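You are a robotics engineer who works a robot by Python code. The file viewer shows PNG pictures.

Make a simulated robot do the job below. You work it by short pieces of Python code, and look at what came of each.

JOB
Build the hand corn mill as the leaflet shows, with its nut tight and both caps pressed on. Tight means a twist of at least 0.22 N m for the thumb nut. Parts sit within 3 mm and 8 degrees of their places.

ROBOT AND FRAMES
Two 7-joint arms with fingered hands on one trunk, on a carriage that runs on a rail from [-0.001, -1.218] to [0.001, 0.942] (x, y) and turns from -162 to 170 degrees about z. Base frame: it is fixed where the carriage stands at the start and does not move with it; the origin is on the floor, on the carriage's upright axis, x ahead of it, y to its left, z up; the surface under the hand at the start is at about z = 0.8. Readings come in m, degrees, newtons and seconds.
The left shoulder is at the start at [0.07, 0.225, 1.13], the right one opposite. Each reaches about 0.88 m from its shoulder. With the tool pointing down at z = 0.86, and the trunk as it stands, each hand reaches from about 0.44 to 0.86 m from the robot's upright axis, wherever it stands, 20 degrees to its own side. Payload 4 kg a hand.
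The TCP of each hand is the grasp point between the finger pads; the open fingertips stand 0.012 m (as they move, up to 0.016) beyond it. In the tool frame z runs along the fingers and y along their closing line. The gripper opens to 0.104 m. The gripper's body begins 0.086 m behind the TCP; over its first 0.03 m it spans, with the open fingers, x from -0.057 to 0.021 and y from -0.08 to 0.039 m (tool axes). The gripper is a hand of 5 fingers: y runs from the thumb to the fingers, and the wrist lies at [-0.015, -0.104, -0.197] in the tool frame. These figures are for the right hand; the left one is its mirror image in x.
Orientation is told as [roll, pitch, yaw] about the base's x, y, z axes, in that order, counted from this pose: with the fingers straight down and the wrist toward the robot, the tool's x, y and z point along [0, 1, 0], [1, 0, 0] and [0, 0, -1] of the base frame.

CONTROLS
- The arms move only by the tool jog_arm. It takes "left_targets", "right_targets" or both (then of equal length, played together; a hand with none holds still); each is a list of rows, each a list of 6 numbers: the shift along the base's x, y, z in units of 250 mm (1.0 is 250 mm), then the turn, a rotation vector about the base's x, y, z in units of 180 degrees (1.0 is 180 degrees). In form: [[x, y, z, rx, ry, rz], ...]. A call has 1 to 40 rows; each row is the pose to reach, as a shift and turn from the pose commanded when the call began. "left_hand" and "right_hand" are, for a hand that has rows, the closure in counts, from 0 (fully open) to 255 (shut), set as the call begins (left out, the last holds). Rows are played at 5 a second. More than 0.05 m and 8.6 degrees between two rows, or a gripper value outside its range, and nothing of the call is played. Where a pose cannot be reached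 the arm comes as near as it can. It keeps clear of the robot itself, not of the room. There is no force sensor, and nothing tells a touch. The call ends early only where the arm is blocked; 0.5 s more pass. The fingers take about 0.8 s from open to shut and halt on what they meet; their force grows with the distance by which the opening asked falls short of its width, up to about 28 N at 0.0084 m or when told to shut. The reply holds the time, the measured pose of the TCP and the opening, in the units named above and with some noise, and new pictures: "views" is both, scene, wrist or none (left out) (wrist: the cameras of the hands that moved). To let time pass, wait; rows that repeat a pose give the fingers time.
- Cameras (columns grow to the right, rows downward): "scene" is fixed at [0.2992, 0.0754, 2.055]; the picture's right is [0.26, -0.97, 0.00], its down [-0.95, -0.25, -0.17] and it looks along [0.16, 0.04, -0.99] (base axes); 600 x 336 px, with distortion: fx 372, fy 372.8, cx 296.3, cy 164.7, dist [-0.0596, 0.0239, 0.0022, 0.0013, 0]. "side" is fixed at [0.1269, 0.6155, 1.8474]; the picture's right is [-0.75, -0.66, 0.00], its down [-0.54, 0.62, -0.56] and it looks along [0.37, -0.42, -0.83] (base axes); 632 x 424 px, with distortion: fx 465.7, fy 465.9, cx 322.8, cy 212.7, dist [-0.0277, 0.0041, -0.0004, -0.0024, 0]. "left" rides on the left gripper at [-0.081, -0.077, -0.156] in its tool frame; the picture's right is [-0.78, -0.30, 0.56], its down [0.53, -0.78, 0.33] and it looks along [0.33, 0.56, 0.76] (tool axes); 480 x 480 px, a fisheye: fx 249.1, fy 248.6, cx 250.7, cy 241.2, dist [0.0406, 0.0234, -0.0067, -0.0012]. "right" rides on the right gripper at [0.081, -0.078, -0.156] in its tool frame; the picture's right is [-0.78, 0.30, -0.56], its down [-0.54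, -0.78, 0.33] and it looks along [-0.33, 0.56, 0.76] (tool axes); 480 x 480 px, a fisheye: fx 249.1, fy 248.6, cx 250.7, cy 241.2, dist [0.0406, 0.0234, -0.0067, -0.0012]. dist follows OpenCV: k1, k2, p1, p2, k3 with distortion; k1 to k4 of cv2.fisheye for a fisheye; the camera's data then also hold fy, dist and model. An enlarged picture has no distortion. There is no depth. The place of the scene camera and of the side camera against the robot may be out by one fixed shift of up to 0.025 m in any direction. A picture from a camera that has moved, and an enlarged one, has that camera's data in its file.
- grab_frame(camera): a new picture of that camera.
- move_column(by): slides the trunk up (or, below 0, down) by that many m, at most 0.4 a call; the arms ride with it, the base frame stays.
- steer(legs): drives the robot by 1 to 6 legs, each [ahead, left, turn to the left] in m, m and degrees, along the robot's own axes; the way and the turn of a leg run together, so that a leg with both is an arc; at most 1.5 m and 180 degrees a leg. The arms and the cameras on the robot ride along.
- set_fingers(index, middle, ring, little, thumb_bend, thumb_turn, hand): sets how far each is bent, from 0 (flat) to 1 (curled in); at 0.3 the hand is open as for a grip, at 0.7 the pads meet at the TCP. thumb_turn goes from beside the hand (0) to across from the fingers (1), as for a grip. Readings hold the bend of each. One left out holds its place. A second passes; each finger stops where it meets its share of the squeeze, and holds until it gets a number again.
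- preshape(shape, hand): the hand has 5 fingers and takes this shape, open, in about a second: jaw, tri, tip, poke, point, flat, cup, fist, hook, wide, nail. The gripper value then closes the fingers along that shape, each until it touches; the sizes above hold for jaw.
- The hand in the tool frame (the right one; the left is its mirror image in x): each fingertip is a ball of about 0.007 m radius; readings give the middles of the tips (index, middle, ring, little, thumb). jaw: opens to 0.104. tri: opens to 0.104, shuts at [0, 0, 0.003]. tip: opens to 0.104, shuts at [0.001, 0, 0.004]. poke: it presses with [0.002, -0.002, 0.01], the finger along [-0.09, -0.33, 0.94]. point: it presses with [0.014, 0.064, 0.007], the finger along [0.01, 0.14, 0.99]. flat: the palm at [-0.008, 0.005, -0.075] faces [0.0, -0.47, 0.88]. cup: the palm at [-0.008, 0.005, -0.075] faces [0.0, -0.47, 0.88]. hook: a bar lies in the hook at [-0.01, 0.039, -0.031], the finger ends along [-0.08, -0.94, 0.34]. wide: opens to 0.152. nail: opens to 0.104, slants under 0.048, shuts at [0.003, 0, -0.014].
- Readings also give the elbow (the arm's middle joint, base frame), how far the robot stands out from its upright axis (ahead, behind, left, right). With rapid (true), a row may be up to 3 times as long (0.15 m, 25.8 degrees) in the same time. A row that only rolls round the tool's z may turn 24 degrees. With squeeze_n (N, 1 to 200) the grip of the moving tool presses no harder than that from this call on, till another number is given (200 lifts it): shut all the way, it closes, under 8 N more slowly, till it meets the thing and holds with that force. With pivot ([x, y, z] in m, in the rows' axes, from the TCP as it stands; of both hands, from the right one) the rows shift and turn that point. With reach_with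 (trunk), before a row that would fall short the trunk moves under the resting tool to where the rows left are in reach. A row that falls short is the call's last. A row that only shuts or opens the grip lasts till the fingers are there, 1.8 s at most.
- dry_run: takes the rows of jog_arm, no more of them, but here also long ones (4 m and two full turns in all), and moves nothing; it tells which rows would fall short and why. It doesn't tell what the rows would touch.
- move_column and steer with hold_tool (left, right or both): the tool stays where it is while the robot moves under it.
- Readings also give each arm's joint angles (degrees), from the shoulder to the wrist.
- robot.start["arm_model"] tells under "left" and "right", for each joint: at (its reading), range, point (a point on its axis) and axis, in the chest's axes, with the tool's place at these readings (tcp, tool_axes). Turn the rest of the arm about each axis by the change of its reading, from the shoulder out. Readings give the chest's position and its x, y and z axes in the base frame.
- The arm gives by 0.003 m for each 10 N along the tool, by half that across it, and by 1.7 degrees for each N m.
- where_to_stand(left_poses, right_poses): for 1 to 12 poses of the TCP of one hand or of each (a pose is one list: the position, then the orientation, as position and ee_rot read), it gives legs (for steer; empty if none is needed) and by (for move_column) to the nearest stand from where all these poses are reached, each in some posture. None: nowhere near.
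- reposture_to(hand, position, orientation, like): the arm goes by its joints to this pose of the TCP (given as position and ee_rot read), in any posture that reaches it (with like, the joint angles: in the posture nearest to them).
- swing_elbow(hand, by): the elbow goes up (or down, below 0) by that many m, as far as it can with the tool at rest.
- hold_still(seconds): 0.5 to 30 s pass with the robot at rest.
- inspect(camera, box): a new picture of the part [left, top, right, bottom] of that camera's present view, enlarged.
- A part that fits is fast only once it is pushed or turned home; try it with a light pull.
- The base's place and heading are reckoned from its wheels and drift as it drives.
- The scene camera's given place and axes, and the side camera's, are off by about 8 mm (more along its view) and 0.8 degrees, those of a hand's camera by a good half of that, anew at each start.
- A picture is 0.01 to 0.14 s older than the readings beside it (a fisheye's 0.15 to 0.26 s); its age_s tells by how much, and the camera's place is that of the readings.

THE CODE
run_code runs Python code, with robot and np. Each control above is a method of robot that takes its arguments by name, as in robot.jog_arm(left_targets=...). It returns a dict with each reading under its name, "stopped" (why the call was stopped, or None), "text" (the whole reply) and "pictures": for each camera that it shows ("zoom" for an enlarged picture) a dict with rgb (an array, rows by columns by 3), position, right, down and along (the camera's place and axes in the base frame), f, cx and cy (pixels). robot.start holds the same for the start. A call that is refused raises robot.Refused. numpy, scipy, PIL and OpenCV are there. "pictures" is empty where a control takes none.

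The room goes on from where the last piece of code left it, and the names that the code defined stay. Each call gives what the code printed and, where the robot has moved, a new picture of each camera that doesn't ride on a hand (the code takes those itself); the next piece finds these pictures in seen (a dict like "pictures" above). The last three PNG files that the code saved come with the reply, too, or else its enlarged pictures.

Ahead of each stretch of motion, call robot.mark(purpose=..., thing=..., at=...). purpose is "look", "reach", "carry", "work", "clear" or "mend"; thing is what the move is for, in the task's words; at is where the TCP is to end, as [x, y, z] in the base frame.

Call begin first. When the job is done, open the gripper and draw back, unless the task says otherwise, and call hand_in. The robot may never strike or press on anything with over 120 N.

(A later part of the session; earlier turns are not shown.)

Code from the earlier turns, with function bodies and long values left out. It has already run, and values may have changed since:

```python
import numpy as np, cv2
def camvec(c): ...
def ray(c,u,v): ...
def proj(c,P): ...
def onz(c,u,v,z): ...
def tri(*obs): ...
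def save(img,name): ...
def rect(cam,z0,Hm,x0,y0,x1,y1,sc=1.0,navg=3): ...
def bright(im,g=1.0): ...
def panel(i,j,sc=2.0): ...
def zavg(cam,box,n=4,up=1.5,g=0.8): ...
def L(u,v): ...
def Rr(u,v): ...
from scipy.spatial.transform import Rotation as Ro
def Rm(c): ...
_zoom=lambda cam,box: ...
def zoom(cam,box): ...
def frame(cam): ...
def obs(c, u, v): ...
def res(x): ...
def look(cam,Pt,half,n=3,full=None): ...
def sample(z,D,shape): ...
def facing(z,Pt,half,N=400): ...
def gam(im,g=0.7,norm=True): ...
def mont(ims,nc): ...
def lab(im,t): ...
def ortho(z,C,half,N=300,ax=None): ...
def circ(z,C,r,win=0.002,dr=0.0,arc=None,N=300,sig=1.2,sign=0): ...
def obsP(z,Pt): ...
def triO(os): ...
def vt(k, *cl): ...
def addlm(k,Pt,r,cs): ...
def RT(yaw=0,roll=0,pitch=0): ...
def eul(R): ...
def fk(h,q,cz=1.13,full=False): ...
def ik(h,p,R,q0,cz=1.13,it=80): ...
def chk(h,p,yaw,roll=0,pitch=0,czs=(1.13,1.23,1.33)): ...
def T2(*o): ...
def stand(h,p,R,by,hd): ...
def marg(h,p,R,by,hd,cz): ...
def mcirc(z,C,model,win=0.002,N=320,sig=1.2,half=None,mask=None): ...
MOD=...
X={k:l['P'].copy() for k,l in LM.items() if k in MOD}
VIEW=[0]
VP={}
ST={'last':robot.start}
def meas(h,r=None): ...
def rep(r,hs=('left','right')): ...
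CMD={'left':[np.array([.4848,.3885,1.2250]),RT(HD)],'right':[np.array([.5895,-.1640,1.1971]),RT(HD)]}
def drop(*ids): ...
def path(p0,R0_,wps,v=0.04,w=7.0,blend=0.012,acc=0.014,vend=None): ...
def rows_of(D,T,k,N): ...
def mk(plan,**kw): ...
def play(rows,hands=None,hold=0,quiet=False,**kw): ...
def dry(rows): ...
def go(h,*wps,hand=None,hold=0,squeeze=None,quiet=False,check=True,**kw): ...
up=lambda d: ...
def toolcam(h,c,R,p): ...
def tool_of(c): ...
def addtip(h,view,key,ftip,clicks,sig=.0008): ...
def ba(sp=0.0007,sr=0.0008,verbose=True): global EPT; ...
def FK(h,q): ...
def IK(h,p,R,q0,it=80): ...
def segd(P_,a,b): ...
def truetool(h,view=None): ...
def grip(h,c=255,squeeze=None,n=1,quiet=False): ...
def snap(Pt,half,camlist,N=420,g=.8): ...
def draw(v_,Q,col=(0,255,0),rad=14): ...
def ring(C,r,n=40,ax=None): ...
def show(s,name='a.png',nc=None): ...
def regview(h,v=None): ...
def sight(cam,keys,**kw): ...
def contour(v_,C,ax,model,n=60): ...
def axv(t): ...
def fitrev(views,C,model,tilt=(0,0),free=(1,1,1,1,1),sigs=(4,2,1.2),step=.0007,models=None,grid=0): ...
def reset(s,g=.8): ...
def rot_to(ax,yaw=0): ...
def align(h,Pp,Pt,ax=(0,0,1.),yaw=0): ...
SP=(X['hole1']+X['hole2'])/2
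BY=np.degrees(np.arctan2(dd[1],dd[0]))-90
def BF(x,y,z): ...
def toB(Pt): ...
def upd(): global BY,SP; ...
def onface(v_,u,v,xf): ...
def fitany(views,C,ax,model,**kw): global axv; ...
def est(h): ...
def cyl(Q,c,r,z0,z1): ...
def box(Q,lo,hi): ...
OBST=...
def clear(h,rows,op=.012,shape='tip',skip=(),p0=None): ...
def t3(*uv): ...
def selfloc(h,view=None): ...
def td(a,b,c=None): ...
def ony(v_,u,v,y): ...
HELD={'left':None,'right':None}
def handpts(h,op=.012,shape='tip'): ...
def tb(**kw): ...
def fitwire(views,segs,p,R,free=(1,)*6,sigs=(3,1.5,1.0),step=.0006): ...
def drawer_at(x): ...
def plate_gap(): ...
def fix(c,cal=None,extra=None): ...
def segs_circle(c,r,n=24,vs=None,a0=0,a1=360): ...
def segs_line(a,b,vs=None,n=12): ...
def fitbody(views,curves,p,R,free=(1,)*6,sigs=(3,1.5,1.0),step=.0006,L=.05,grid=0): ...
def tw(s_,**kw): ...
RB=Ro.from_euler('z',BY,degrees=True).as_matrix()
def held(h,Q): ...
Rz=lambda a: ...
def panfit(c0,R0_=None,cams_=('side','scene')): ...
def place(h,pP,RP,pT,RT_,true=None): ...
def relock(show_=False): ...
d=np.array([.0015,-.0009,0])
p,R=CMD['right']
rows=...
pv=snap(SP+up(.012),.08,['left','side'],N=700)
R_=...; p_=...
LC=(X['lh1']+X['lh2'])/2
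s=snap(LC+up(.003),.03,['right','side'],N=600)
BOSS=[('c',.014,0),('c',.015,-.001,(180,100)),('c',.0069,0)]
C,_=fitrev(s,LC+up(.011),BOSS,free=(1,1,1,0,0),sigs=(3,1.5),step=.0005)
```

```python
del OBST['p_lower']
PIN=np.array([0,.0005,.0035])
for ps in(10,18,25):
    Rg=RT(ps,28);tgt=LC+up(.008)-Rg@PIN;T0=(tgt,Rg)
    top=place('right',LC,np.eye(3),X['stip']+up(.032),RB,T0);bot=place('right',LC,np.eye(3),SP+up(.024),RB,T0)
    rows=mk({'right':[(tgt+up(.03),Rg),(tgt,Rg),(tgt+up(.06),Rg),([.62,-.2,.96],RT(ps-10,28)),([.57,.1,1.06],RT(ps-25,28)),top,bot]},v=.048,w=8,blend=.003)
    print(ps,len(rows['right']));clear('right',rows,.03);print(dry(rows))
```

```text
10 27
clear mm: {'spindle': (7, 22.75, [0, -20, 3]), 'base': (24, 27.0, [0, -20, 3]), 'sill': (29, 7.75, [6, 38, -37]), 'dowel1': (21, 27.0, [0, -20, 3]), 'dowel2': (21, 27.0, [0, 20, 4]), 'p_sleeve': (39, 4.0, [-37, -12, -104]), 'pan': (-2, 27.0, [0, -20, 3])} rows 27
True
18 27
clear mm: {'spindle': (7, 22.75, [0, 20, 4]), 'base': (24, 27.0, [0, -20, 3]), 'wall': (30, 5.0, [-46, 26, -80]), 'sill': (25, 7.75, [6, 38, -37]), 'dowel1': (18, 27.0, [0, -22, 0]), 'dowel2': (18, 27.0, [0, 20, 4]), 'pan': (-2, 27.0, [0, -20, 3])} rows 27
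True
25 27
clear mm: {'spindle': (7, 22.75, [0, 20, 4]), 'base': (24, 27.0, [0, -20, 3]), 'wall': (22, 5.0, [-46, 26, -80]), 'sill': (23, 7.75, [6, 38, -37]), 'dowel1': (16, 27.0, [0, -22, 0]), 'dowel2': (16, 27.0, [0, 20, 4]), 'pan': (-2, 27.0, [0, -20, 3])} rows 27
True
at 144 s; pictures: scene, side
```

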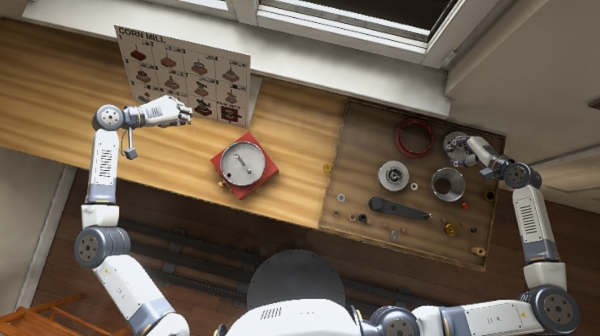

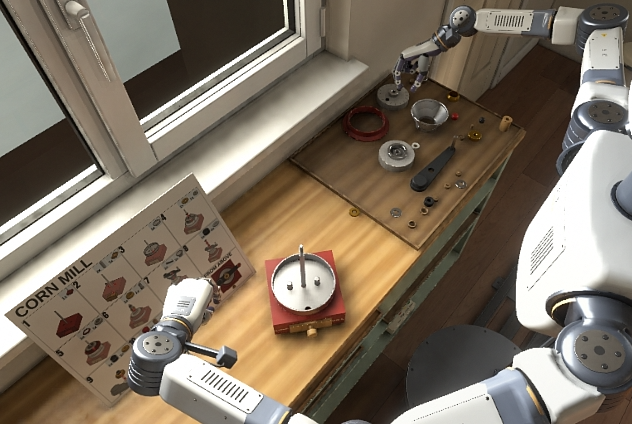

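```python
def fuse(h):
    VIEW[0]+=1;regview(h);e,R,al=est(h);VP[VIEW[0]]=np.r_[e-al[0],0,0,0];return e,R
Rg=RT(18,28);tgt=LC+up(.0082)-Rg@PIN
robot.mark(purpose='reach',thing='lower stone',at=tgt.tolist())
r=robot.preshape(shape='tip',hand='right');ST['last']=r
go('right',(tgt+up(.04),Rg),(tgt+up(.003),Rg),hand=135,v=.03,vend=.004,blend=.006,hold=2)
def centring(C0,model,half=.03,cams_=('right',),N=520,h='right',pinch=PIN,**kw):
    e,R=fuse(h);s=snap(C0,half,cams_,N=N)
    C,_=fitrev({h:s[h]},C0,model,free=(1,1,0,0,0),sigs=(3,1.5),step=.0005,**kw)
    for k in cams_[1:]: draw(s[k],contour(s[k],C0,up(1.),model,40)[0])
    pz=e+R@pinch;yv=R[:,1]*[1,1,0];yv/=np.linalg.norm(yv);xv=np.cross(up(1.),yv);d=C-pz
    print('part-model',np.round((C-C0)*1e3,1),'| part from pinch: left',round(d@xv*1e3,1),'ahead',round(d@yv*1e3,1),'top above pinch',round(d[2]*1e3,1),'| err',np.round((e-CMD[h][0])*1e3,1))
    show(s);return d
d=centring(LC+up(.012),BOSS,cams_=('right','side'))
```

```text
t=146.7 right p [ 713.3 -392.1  842.2] rot [28.0, 0.1, 18.1] err [ 1.  -1.6 -0.5] [-0.   0.1  0.1] open 0.0484 q [ 59  72 -88  40 157 -54 -49] el [ 0.37 -0.44  1.14]
part-model [-0.1  0.5  0. ] | part from pinch: left 1.8 ahead -0.8 top above pinch 1.0 | err [ 1.2 -1.  -0.2]
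at 147 s; pictures: scene, side, a.png
```

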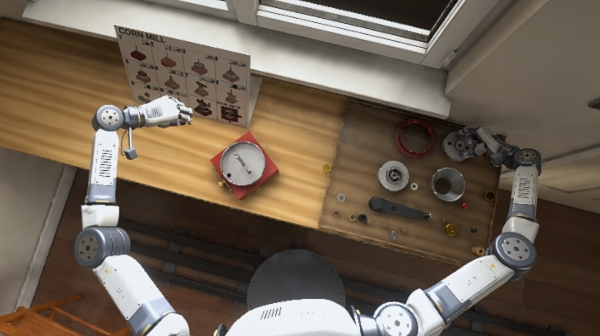

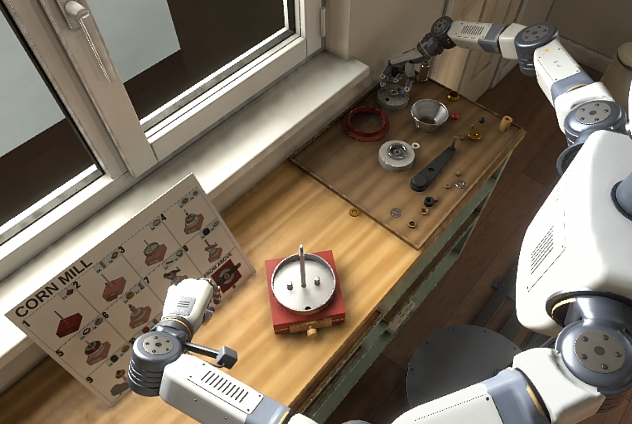

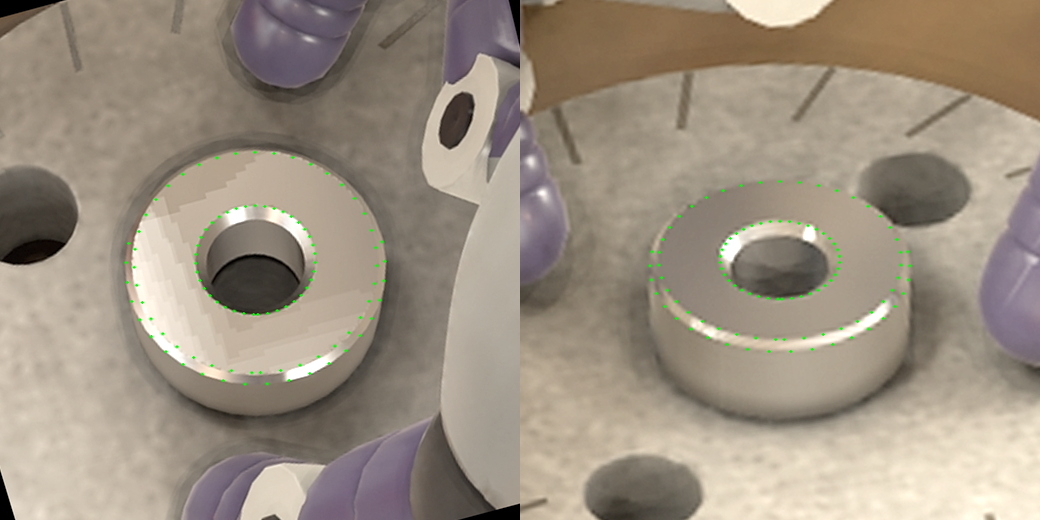

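```python
p,R=CMD['right']
go('right',(p+[d[0]*.9,d[1]*.9,-.0035],None),v=.003,hold=1,check=False)
grip('right',255,20,n=3)
robot.mark(purpose='carry',thing='lower stone',at=(SP+up(.035)).tolist())
p,R=CMD['right'];pg=est('right')[0]
go('right',(p+up(.018),None),v=.008,hold=2,check=False)
print(ST['last']['right_fingertips'][0::4]);e,R=fuse('right')
STONE=[segs_circle((0,.031,0),.0067,20),segs_circle((0,-.031,0),.0067,20,('side','scene','left')),segs_circle((0,0,.012),.014,30),segs_circle((0,0,.012),.0069,20),segs_circle((0,0,0),.0498,60)]
s=snap(LC+up(.02),.056,['right','side'],N=600)
pS,RS=fitbody(s,STONE,LC+up(.018),np.eye(3),sigs=(5,2.5,1.2));print((pS-LC)*1e3,(e-pg)*1e3,Ro.from_matrix(RS).as_euler('xyz',degrees=True));show(s)
```

```text
t=147.5 right p [ 711.8 -390.1  841.7] rot [27.8, 0.1, 17.9] err [ 0.6 -1.   2.5] [-0.2  0.  -0.1] open 0.0486 q [ 59  72 -88  41 157 -54 -49] el [ 0.36 -0.44  1.14]
t=148.9 right p [ 711.8 -390.4  841.6] rot [27.9, 0.0, 17.9] err [ 0.6 -1.3  2.4] [-0.1 -0.  -0.1] open 0.0353 q [ 59  73 -88  41 157 -54 -49] el [ 0.37 -0.44  1.14]
  tips [-0.0001, 0.021, 0.0039] [-0.0001, -0.0304, 0.0027] [0.59, 0.93, 0.95, 0.96, 0.53, 1.0]
t=150.1 right p [ 711.9 -390.2  857.2] rot [27.9, 0.1, 18.2] err [ 0.7 -1.1  0. ] [-0.1  0.1  0.2] open 0.02 q [ 56  75 -79  46 150 -54 -44] el [ 0.36 -0.45  1.14]
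[[-0.0006, 0.0161, 0.0046], [-0.0003, -0.0211, 0.003]]
[-4.376   1.0152 14.886 ] [-1.2629  0.3921 14.87  ] [-2.8497 -0.0015  1.5397]
at 150 s; pictures: scene, side, a.png
```

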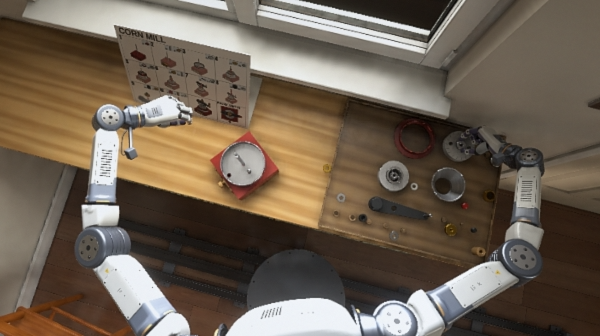

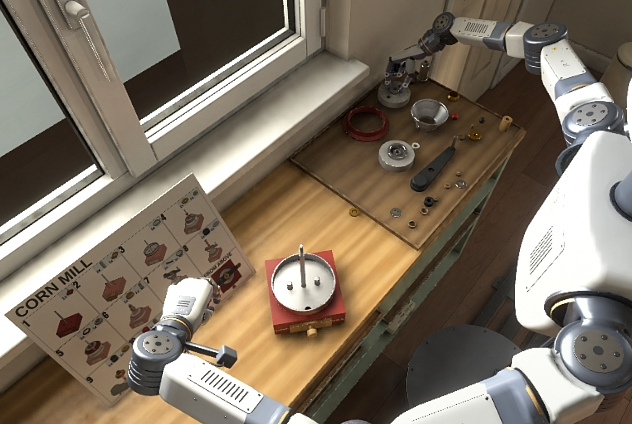

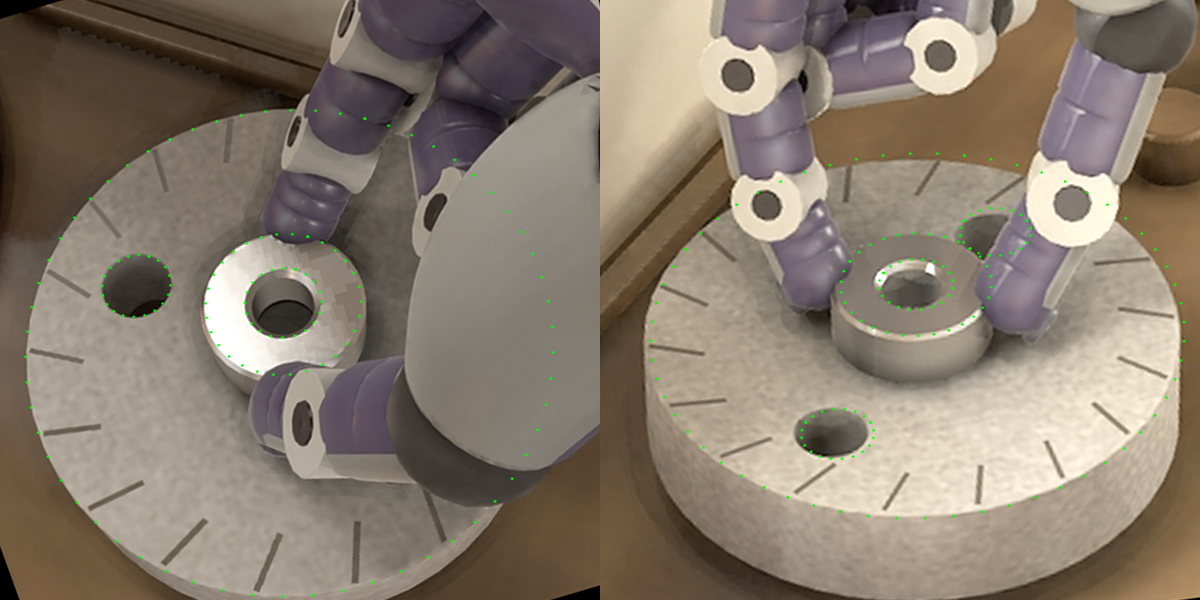

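```python
I_,e1=tw(s,right=(299,211),side=(213,277));T_,e2=tw(s,right=(287,417),side=(417,299));B_,e3=tw(s,right=(283,302),side=(312,283))
print((I_-B_)*1e3,e1,(T_-B_)*1e3,e2,B_*1e3,e3)
ft=ST['last']['right_fingertips'];print((e+R@ft[0]-B_)*1e3,(e+R@ft[4]-B_)*1e3)
s2=snap(B_,.03,['side','right'],N=600);show(s2)
```

```text
[19.4887  4.2092 -3.2587] [0.0003, 0.0003] [-18.777   -7.7834  -1.9752] [0.001, 0.001] [ 708.3521 -387.088   855.094 ] [0.0003, 0.0003]
[17.3058  3.7061 -2.5159] [-17.9186  -8.2576  -0.9026]
at 150 s; pictures: a.png
```

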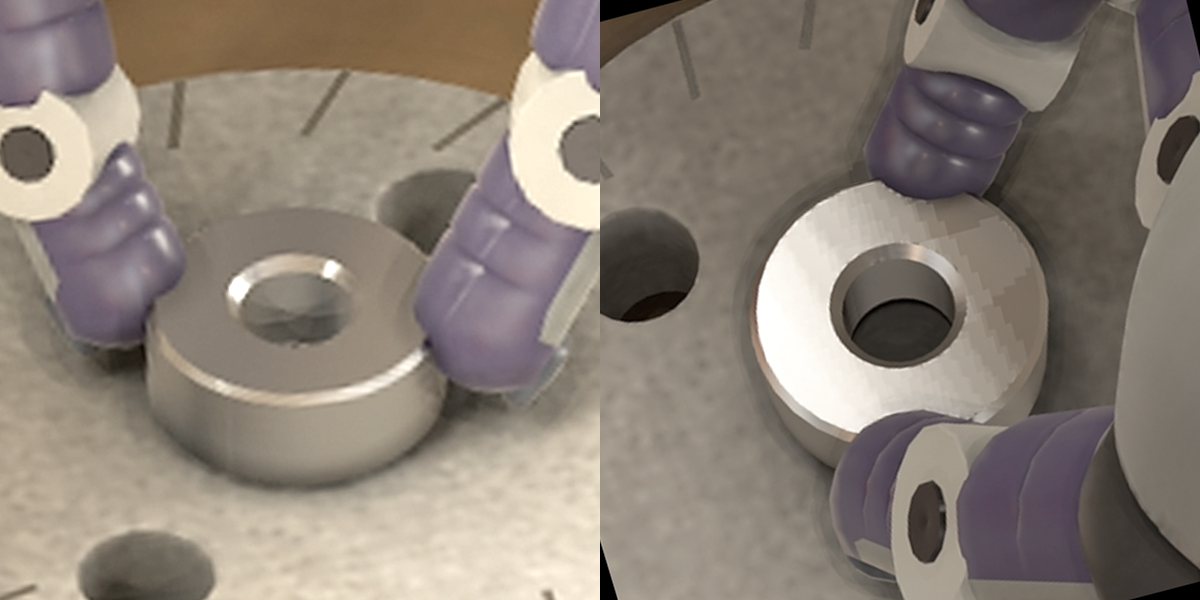

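```python
BOX=[200,270,330,400]
uv=proj(fix(frame('right')),B_)[0];BOX=[uv[0]-45,uv[1]-45,uv[0]+45,uv[1]+45]
def inhand_img(): return np.mean([zoom('right',BOX)['rgb'].astype(np.float32) for i in range(3)],0)
i0=inhand_img();r=robot.hold_still(seconds=3);rep(r,['right']);i1=inhand_img();print(r['right_fingertips'][0::4])
def shift(a,b,c,hw):
    ga,gb=[cv2.GaussianBlur(x.mean(2),(0,0),1.2) for x in(a,b)];M=np.eye(2,3,dtype=np.float32);m=np.zeros(ga.shape,np.uint8);cv2.circle(m,c,hw,1,-1)
    _,M=cv2.findTransformECC(ga,gb,M,cv2.MOTION_TRANSLATION,(3,100,1e-6),m,1);return M[:,2]
z=zoom('right',BOX);print('px per mm',z['f']/np.linalg.norm(B_-z['position'])*1e-3,shift(i0,i1,(240,240),70))
save(np.hstack([i0,i1,np.clip(128+3*(i1-i0),0,255)]),'a.png')
```

```text
t=153.1 right p [ 711.5 -390.2  857.1] rot [27.9, 0.1, 18.2] err [ 0.3 -1.1 -0.1] [-0.1  0.1  0.2] open 0.0 q [ 56  75 -79  45 150 -54 -45] el [ 0.35 -0.45  1.14]
[[0.0017, 0.0026, 0.0037], [-0.0021, -0.005, 0.0019]]
px per mm 6.553084999295478 [-34.6191  12.242 ]
at 153 s; pictures: scene, side, a.png
```

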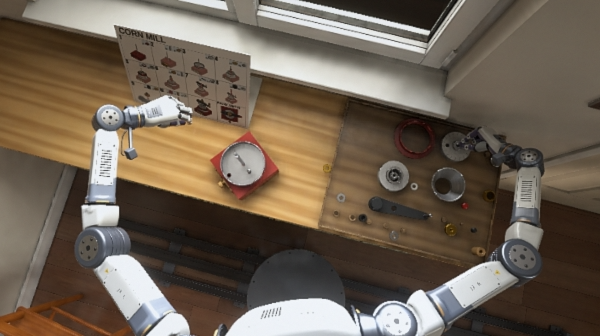

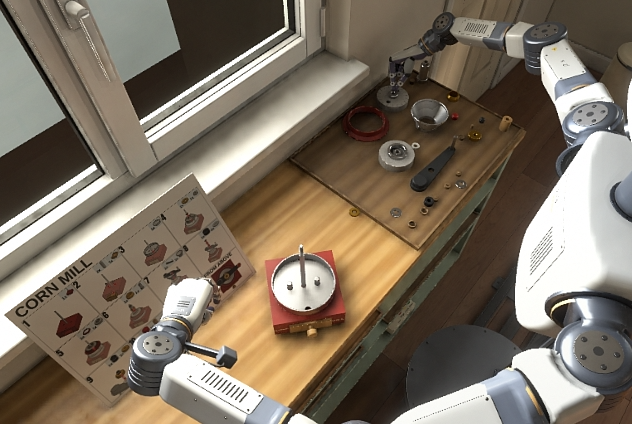

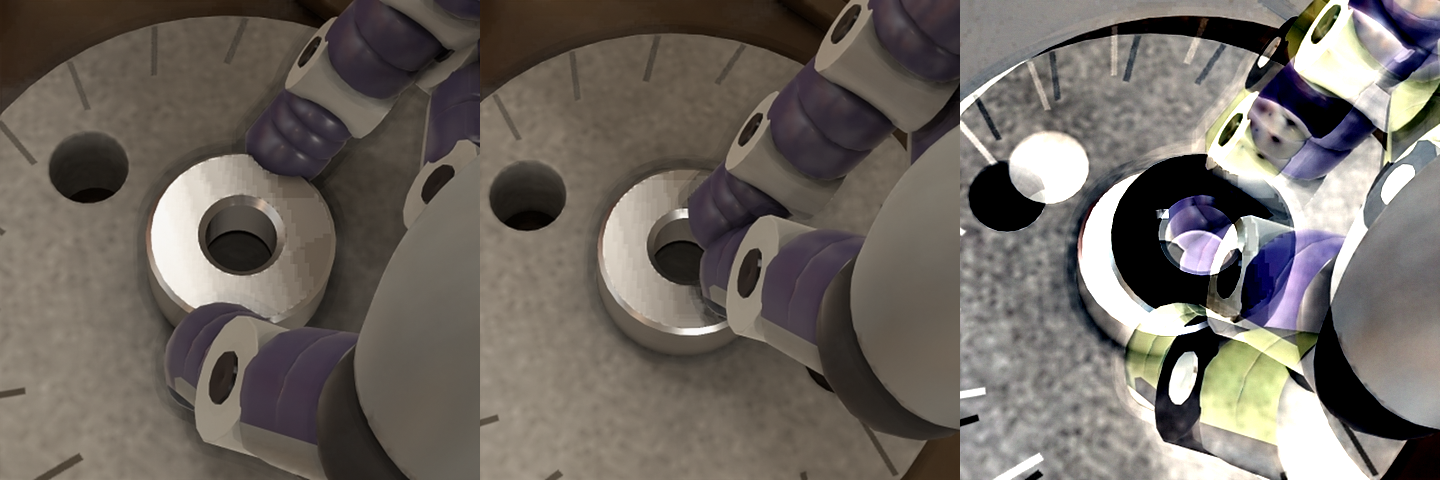

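```python
e,R=fuse('right')
STONE=[segs_circle((0,.031,0),.0067,20),segs_circle((0,-.031,0),.0067,20,('scene','left')),segs_circle((0,0,.012),.014,30),segs_circle((0,0,0),.0498,90)]
s=snap(LC,.062,['side','scene','right'],N=560)
pS,RS=fitbody({k:s[k] for k in('side','scene')},STONE,LC+[-.005,.003,0],Rz(8),free=(1,1,0,0,0,1),sigs=(6,3,1.2),grid=.005);LY=Ro.from_matrix(RS).as_euler('xyz',degrees=True)[2];print(pS,LY)
draw(s['right'],pS+np.vstack([c[0] for c in STONE])@RS.T);show(s)
OBST['trayrim']=lambda Q:np.minimum(box(Q,[.779,-.56,.7],[.79,.012,.818]),box(Q,[.33,.005,.7],[.79,.012,.816]))
for ps in(8,15,22):
    Rg=RT(ps,25);tgt=pS+up(-.0075)-Rg@PIN;T0=(tgt,Rg)
    top=place('right',pS,RS,X['stip']+up(.032),RB,T0);bot=place('right',pS,RS,SP+up(.033),RB,T0)
    rows=mk({'right':[(tgt+up(.04),Rg),(tgt,Rg),(tgt+up(.07),Rg),([.62,-.2,.95],RT(ps-10,25)),([.57,.1,1.05],RT(ps-25,25)),top,bot]},v=.048,w=8,blend=.003)
    print(ps);clear('right',rows,.112,'tri',skip=('pan','table'));print(dry(rows))
```

```text
[ 0.7091 -0.3821  0.8284] 9.809565658107509
8
clear mm: {'spindle': (15, 26.0, [7, 11, -91]), 'base': (13, 26.0, [-11, 61, 4]), 'wall': (16, 0.0, [-10, 64, -13]), 'sill': (5, 7.0, [8, 62, -23]), 'dowel1': (17, 26.0, [-26, 5, -37]), 'tray': (23, 3.0, [-11, 61, 4]), 'p_hopper': (19, 3.0, [0, -65, -14]), 'p_sleeve': (39, 3.0, [-37, -12, -104]), 'trayrim': (14, 3.0, [-11, 61, 4])} rows 26
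True
15
clear mm: {'spindle': (15, 25.0, [7, 11, -91]), 'base': (13, 25.0, [-11, 61, 4]), 'wall': (16, 0.0, [-10, 64, -13]), 'sill': (3, 6.0, [8, 62, -23]), 'dowel1': (18, 25.0, [-26, 5, -37]), 'tray': (18, 3.0, [-11, 61, 4]), 'p_hopper': (24, 2.0, [0, -65, -14]), 'p_sleeve': (36, 3.0, [-36, -24, -111]), 'trayrim': (9, 3.0, [-11, 61, 4])} rows 25
True
22
clear mm: {'spindle': (15, 25.0, [7, 11, -91]), 'base': (13, 25.0, [-11, 61, 4]), 'wall': (16, 0.0, [-10, 64, -13]), 'sill': (1, 6.0, [9, 61, -27]), 'dowel1': (18, 25.0, [-26, 5, -37]), 'tray': (14, 3.0, [-11, 61, 4]), 'p_hopper': (30, 4.5, [0, -61, 3]), 'p_sleeve': (33, 3.0, [-34, -35, -118]), 'trayrim': (7, 3.0, [-11, 61, 4])} rows 25
True
at 153 s; pictures: scene, side, a.png
```

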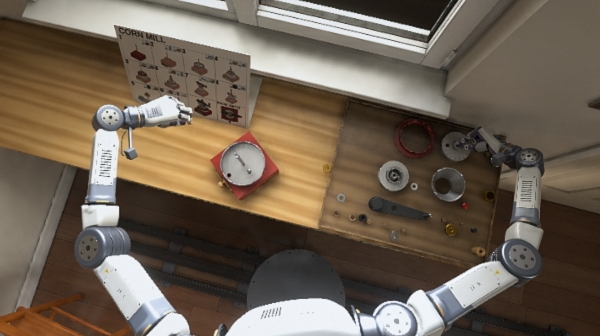

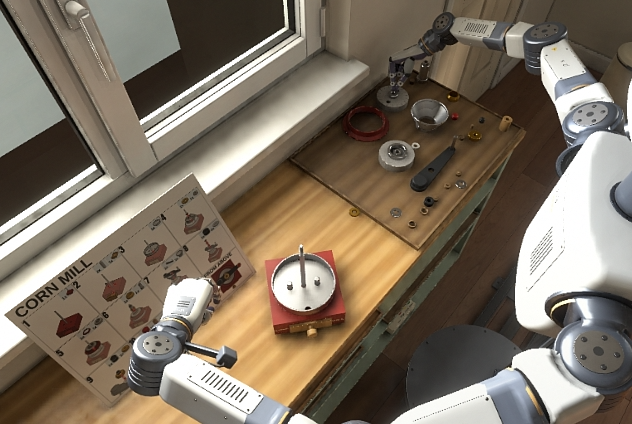

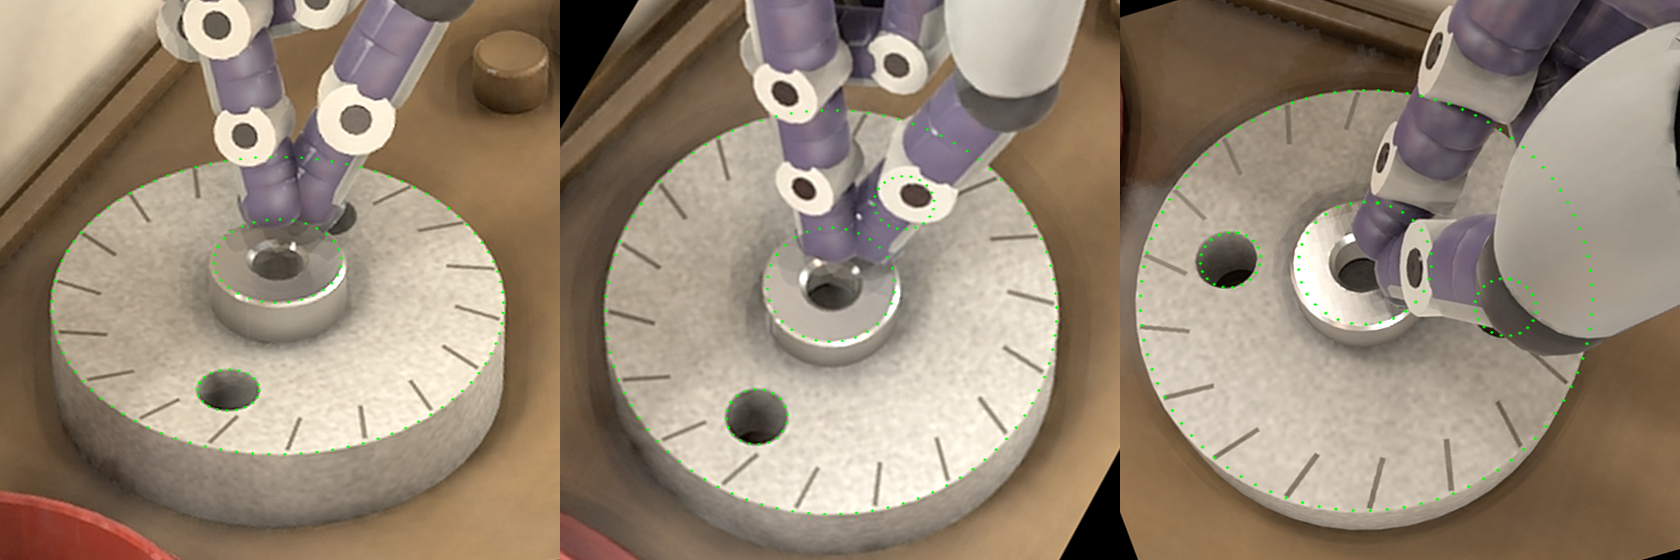

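```python
robot.mark(purpose='mend',thing='lower stone',at=(pS+up(-.004)).tolist())
r=robot.preshape(shape='tri',hand='right');print(r['right_fingertips'],r['right_bend'],r['right_opening'])
r=robot.set_fingers(index=.26,middle=.26,thumb_bend=.24,hand='right');ST['last']=r;print(r['right_fingertips'],r['right_bend'],r['right_opening'])
s=snap(CMD['right'][0],.085,['side','scene'],N=600);show(s)
```

```text
[[0.0065, 0.0555, 0.0041], [-0.0081, 0.0503, 0.0034], [-0.025, -0.0075, -0.057], [-0.0375, -0.0083, -0.0647], [-0.0003, -0.0542, 0.0037]] [0.32, 0.36, 0.96, 0.98, 0.35, 0.99] 0.0933
[[0.0072, 0.0634, -0.0004], [-0.0105, 0.0657, 0.0034], [-0.0251, -0.0074, -0.0548], [-0.0367, -0.0086, -0.0621], [-0.001, -0.0639, -0.0008]] [0.26, 0.26, 0.95, 0.96, 0.26, 0.97] 0.1137
at 155 s; pictures: scene, side, a.png
```

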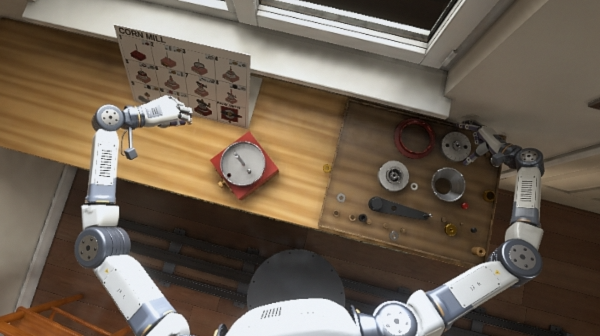

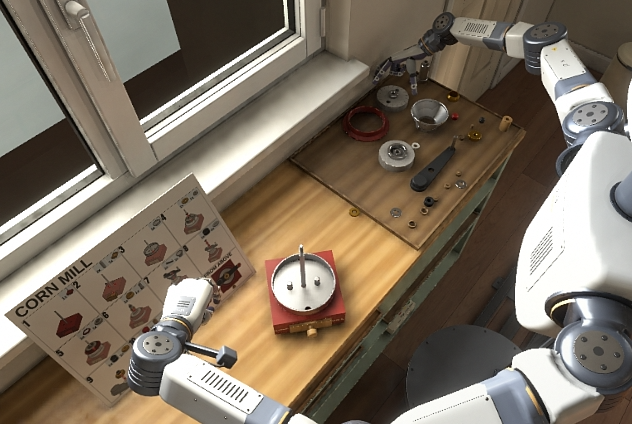

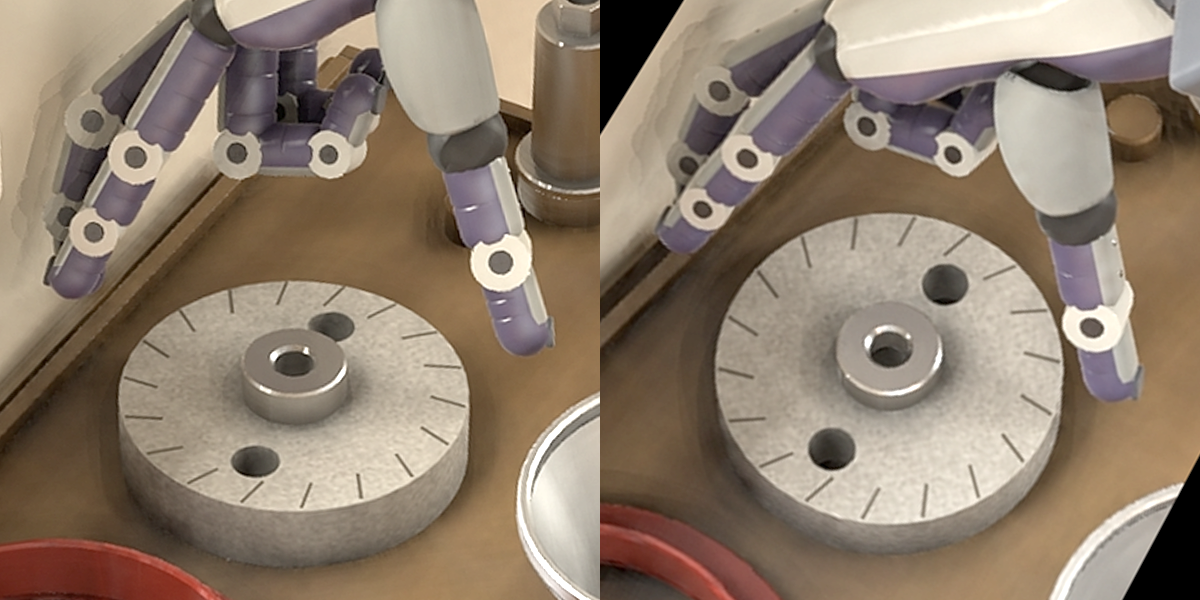

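```python
Rg=RT(15,25);TRI=np.array([-.0004,.0003,.0035]);tgt=pS-Rg@TRI;tgt[2]=.8255
go('right',(tgt+up(.02),Rg),(tgt,Rg),v=.012,vend=.003,blend=.003,hold=2)
print(ST['last']['right_fingertips'])
d=centring(pS+up(.012),BOSS,half=.07,cams_=('right','side'),N=600,pinch=TRI)
```

```text
t=156.9 right p [ 708.2 -383.2  825.9] rot [24.9, 0.0, 15.0] err [-0.9  0.   0.4] [-0.1 -0.  -0. ] open 0.1137 q [ 52  76 -80  50 150 -44 -44] el [ 0.35 -0.45  1.14]
[[0.0072, 0.0634, -0.0004], [-0.0113, 0.0655, 0.0031], [-0.0251, -0.0074, -0.0548], [-0.0367, -0.0086, -0.0621], [-0.001, -0.0639, -0.0008]]
part-model [-1.   1.8  0. ] | part from pinch: left 1.2 ahead -0.2 top above pinch 17.8 | err [-0.5  0.7  0.5]
at 157 s; pictures: scene, side, a.png
```

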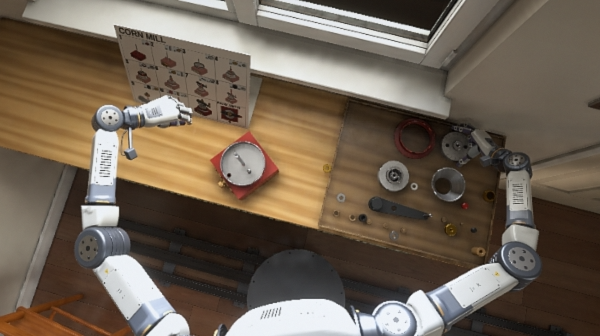

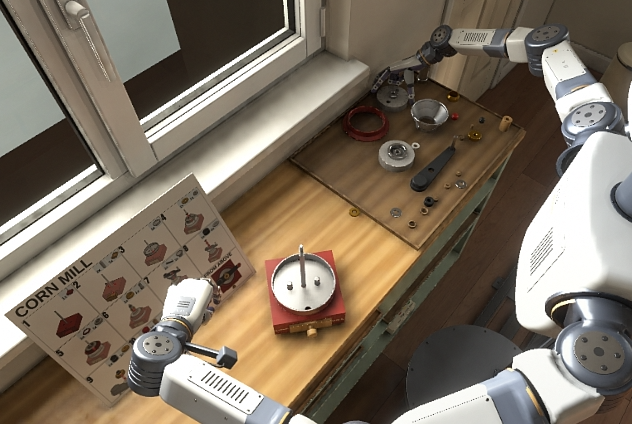

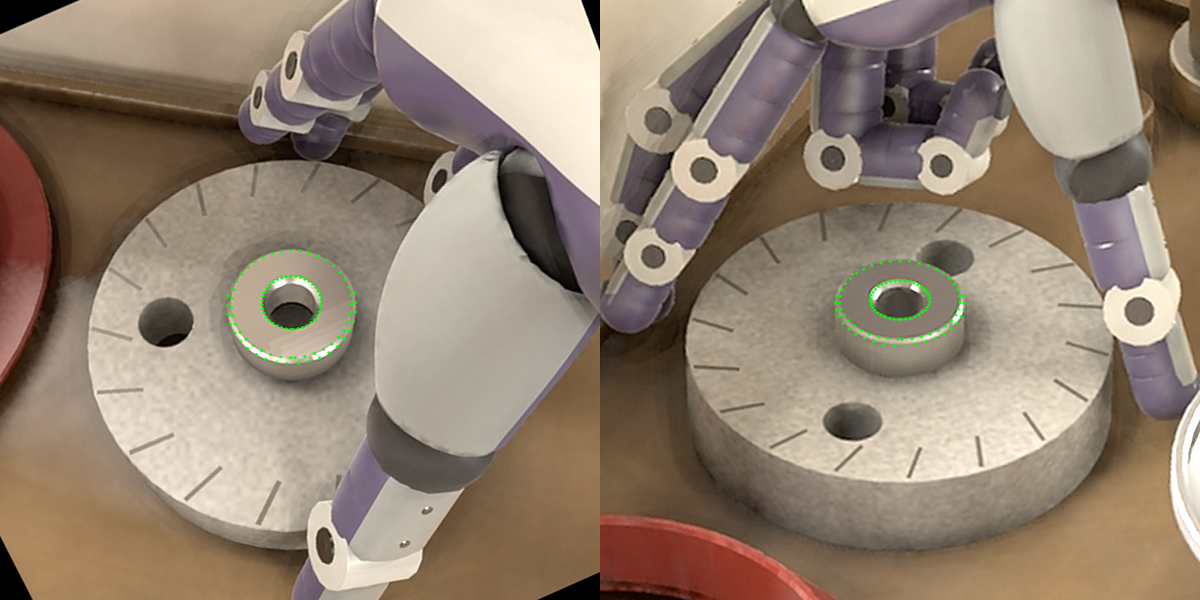

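```python
grip('right',255,200,n=5);print(ST['last']['right_fingertips'][1])
p,R=CMD['right']
go('right',(p+up(.013),None),v=.006,hold=2,check=False);print(ST['last']['right_fingertips'])
uv=proj(fix(frame('right')),pS+up(.025))[0];BOX=[uv[0]-60,uv[1]-60,uv[0]+60,uv[1]+60]
i0=inhand_img();r=robot.hold_still(seconds=2);rep(r,['right']);i1=inhand_img();print(r['right_fingertips'])
print('slip px (5 per mm)',shift(i0,i1,(240,240),90))
e,R=fuse('right');s=snap(pS+up(.013),.07,['right','side'],N=600)
pS2,RS2=fitbody(s,STONE,pS+up(.012),RS,sigs=(5,2.5,1.2));print((pS2-pS)*1e3,Ro.from_matrix(RS2).as_euler('xyz',degrees=True));show(s)
```

```text
t=158.7 right p [ 709.1 -384.6  826.9] rot [24.9, 0.3, 14.9] err [ 0.  -1.4  1.4] [-0.2  0.3 -0.1] open 0.0947 q [ 52  76 -80  50 150 -45 -44] el [ 0.35 -0.45  1.14]
  tips [0.0086, 0.0535, 0.003] [0.0, -0.0571, 0.0024] [0.34, 0.35, 1.0, 1.0, 0.32, 0.97]
[-0.008, 0.054, 0.0033]
t=160.0 right p [ 708.9 -383.3  838.6] rot [25.0, 0.2, 14.8] err [-0.2 -0.1  0.1] [-0.1  0.2 -0.2] open 0.095 q [ 53  77 -79  52 148 -44 -41] el [ 0.35 -0.46  1.15]
[[0.0086, 0.0535, 0.003], [-0.008, 0.054, 0.0033], [-0.0243, -0.0053, -0.0664], [-0.0375, -0.0051, -0.0713], [-0.0013, -0.0563, 0.0024]]
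t=162.0 right p [ 708.9 -383.1  838.3] rot [25.0, 0.2, 14.9] err [-0.2  0.1 -0.2] [-0.1  0.2 -0.1] open 0.095 q [ 53  77 -79  52 148 -44 -41] el [ 0.35 -0.46  1.15]
[[0.0086, 0.0535, 0.003], [-0.008, 0.054, 0.0033], [-0.0243, -0.0053, -0.0664], [-0.0375, -0.0051, -0.0713], [0.0001, -0.0567, 0.0026]]
slip px (5 per mm) [-1.7495 -2.0769]
[-0.8365  2.7028 12.7436] [0.32   0.4822 9.1724]
at 162 s; pictures: scene, side, a.png
```

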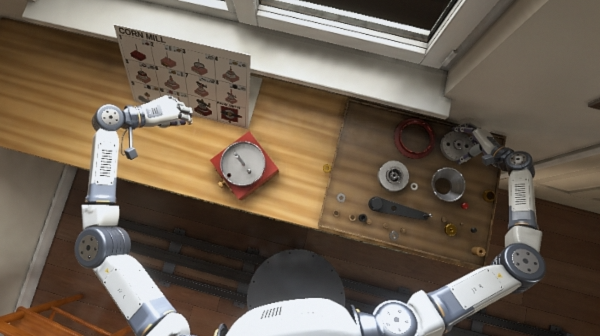

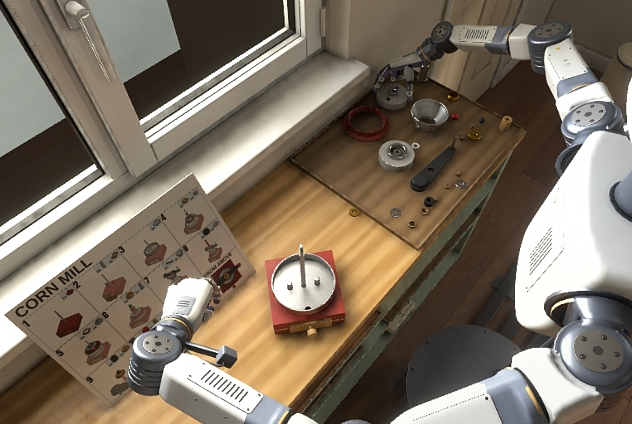

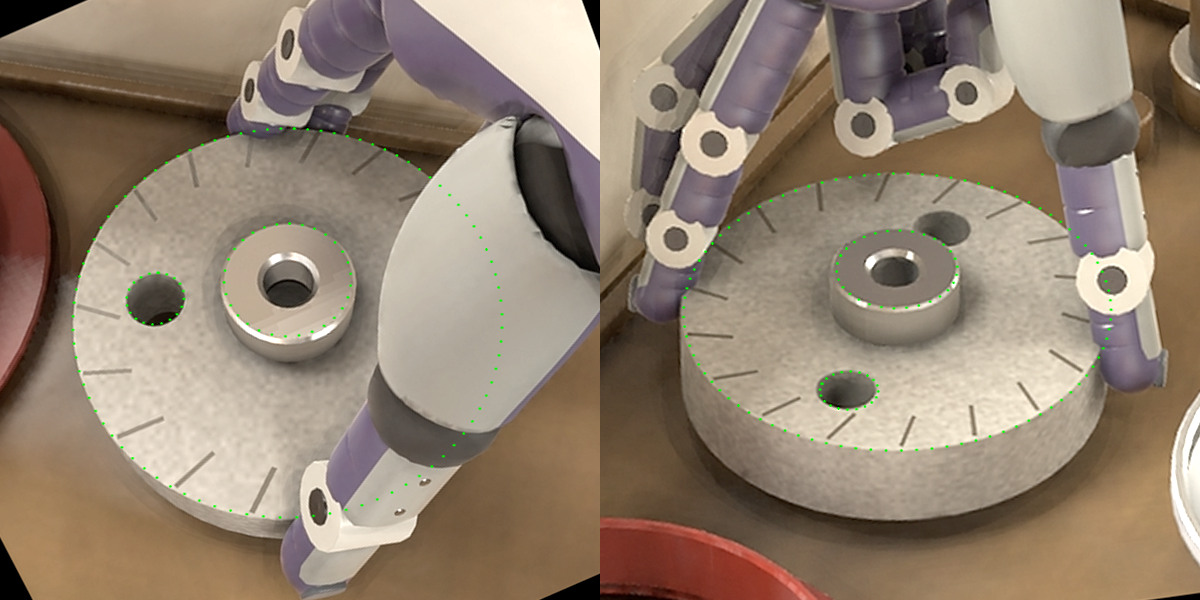

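```python
robot.mark(purpose='carry',thing='lower stone',at=(SP+up(.03)).tolist())
T0=(e,R);pS,RS=pS2,RS2
HELD['right']=np.c_[(pS+np.vstack([ring([0,0,z],r_,20) for z,r_ in((-.0215,.05),(0,.05),(-.0215,.025))])-e)@R,np.zeros(60)]
pl=lambda c,a:place('right',pS,RS,c,Rz(a),T0)
rows=mk({'right':[pl([.705,-.378,.895],9),pl([.645,-.30,.93],4),pl([.60,-.05,1.0],-10),pl([.55,.17,1.085],-26),pl(X['stip']+up(.05),BY),pl(X['stip']+up(.0215+.007),BY)]},v=.035,acc=.01,vend=.004,blend=.008)
clear('right',rows,.10,'tri');assert dry(rows)
play(rows,hold=2);print(ST['last']['right_fingertips'])
def stonefit(c0,curves,R0_=None,cams_=('left','side','right'),half=.06,**kw):
    e,R=fuse('right');s=snap(c0,half,cams_,N=600)
    p_,R_=fitbody(s,curves,c0,RB if R0_ is None else R0_,sigs=(6,3,1.2),**kw)
    print('pos',np.round((p_-SP)*1e3,2),'rot',np.round(Ro.from_matrix(RB.T@R_).as_euler('xyz',degrees=True),2),'err',np.round((e-CMD['right'][0])*1e3,1));show(s);return p_,R_,(e,R)
def side_lines(cam,c0,r_,z0,z1,R0_=None):
    d=np.array(c0)-fix(frame(cam))['position'];D=np.hypot(*d[:2]);d=np.r_[d[:2]/D,0];n=np.cross(d,[0,0,1.]);c=r_/D;B=(RB if R0_ is None else R0_).T
    return [segs_line(B@(r_*(-c*d+sg*np.sqrt(1-c*c)*n))+up(z0),B@(r_*(-c*d+sg*np.sqrt(1-c*c)*n))+up(z1),(cam,),n=12) for sg in(1,-1)]
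def near_arc(cam,c0,r_,z,hw=80,R0_=None,far=False):
    d=(RB if R0_ is None else R0_).T@(fix(frame(cam))['position']-np.array(c0));a=np.degrees(np.arctan2(d[1],d[0]))+180*far;return segs_circle((0,0,z),r_,int(hw/2.5),(cam,),a-hw,a+hw)
RL0,RL1=.06,.16;relock()
def STN(c0): return [segs_circle((0,.031,0),.0067,20),segs_circle((0,-.031,0),.0067,20,('side','scene')),segs_circle((0,0,.012),.014,30),segs_circle((0,0,.012),.0069,20,('side','right','scene')),segs_circle((0,0,0),.0498,70),near_arc('left',c0,.0498,-.0215)]
c0=X['stip']+up(.0285);pS,RS,T0=stonefit(c0,STN(c0))
```

```text
clear mm: {'spindle': (20, 29.0, [17, -9, 28]), 'table': (19, 0.0, [-43, -27, 1]), 'wall': (23, 0.0, [-9, 56, -37]), 'sill': (24, 5.25, [8, 58, -18]), 'tray': (12, 0.0, [-43, -27, 1]), 'p_ring': (18, 0.0, [39, 13, 39]), 'p_hopper': (26, 3.75, [7, -48, 24]), 'p_sleeve': (35, 0.0, [-36, -24, -111]), 'trayrim': (12, 0.0, [-11, 55, 4])} rows 29
t=168.3 right p [ 465.6  287.1 1068. ] rot [24.5, -0.4, -32.3] err [ 0.1 -0.5  2. ] [-0.  -0.   0.3] open 0.0949 q [ 102   -1  -95   94   63 -106  153] el [ 0.45 -0.03  1.27]
[[0.0069, 0.0538, 0.0042], [-0.008, 0.054, 0.0033], [-0.0243, -0.0053, -0.0664], [-0.0375, -0.0051, -0.0713], [-0.0004, -0.0559, 0.0026]]
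left relock [ 0.18 -0.49 -1.36] [0.397  0.531  1.0991]
pos [  0.65   0.44 206.5 ] rot [-0.92 -0.81 -0.44] err [-0.1  0.6  1.3]
at 168 s; pictures: scene, side, a.png
```

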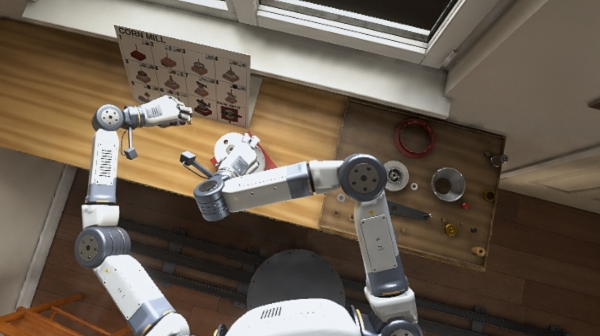

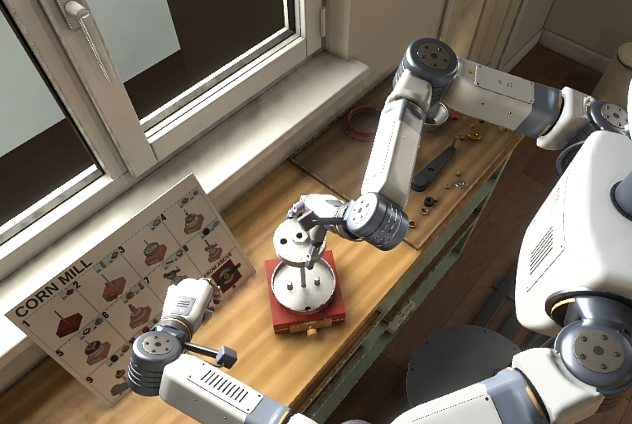

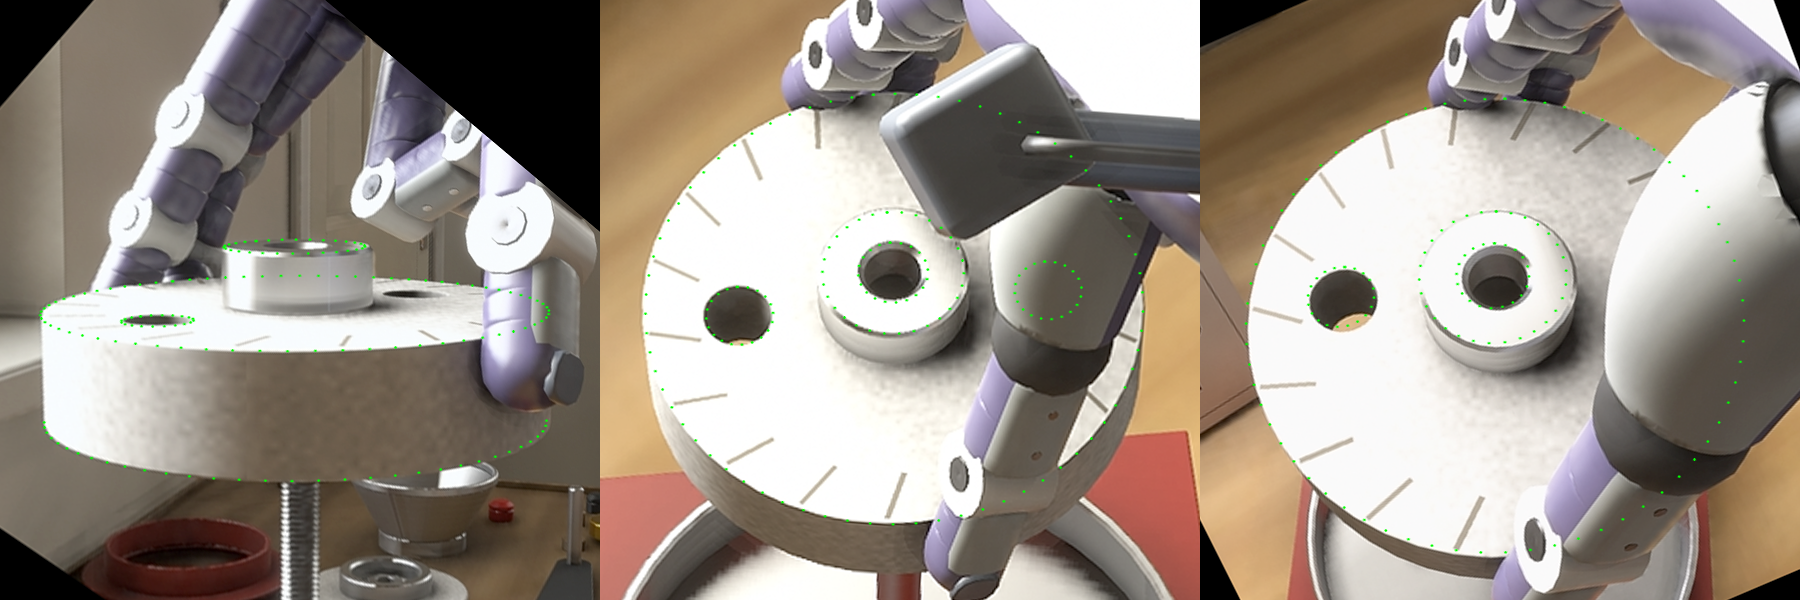

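```python
a=place('right',pS,RS,X['stip']+up(.0215+.002),RB)
go('right',a,(a[0]+up(-.055),None),v=.008,w=2,blend=.001,hold=0)
print(ST['last']['right_fingertips'][0::4])
z1=SP[2]+.0245+.0215+.006
go('right',(a[0]+up(z1-(X['stip'][2]+.0235)),None),v=.014,vend=.004,hold=2)
c0=np.r_[SP[:2],z1];pS,RS,T0=stonefit(c0,STN(c0));print(ST['last']['right_fingertips'][0::4])
print('tip',(mcirc(look('side',X['stip'],.01),X['stip'],MOD['stip'],.003)[0]-X['stip'])*1e3)
```

```text
t=171.0 right p [ 465.3  288.  1006.7] rot [25.5, 0.1, -32.0] err [ 0.6  1.3 -0.4] [-0.1 -0.2  0.1] open 0.0949 q [  97   -1 -100   95   58 -102  158] el [ 0.45 -0.03  1.24]
[[0.0069, 0.0538, 0.0042], [-0.0011, -0.0563, 0.0028]]
t=173.0 right p [464.8 287.8 911.9] rot [25.5, 0.1, -32.0] err [0.1 1.1 0.4] [-0.1 -0.2  0.1] open 0.0947 q [  83   -2 -103   92   45 -100  159] el [ 0.45 -0.03  1.16]
pos [-0.27 -0.16 50.78] rot [-0.53 -0.38  0.29] err [-0.1  0.5  1. ]
[[0.0069, 0.0538, 0.0042], [0.0004, -0.0569, 0.0035]]
tip [-0.0553  0.1451  0.    ]
at 173 s; pictures: scene, side, a.png
```

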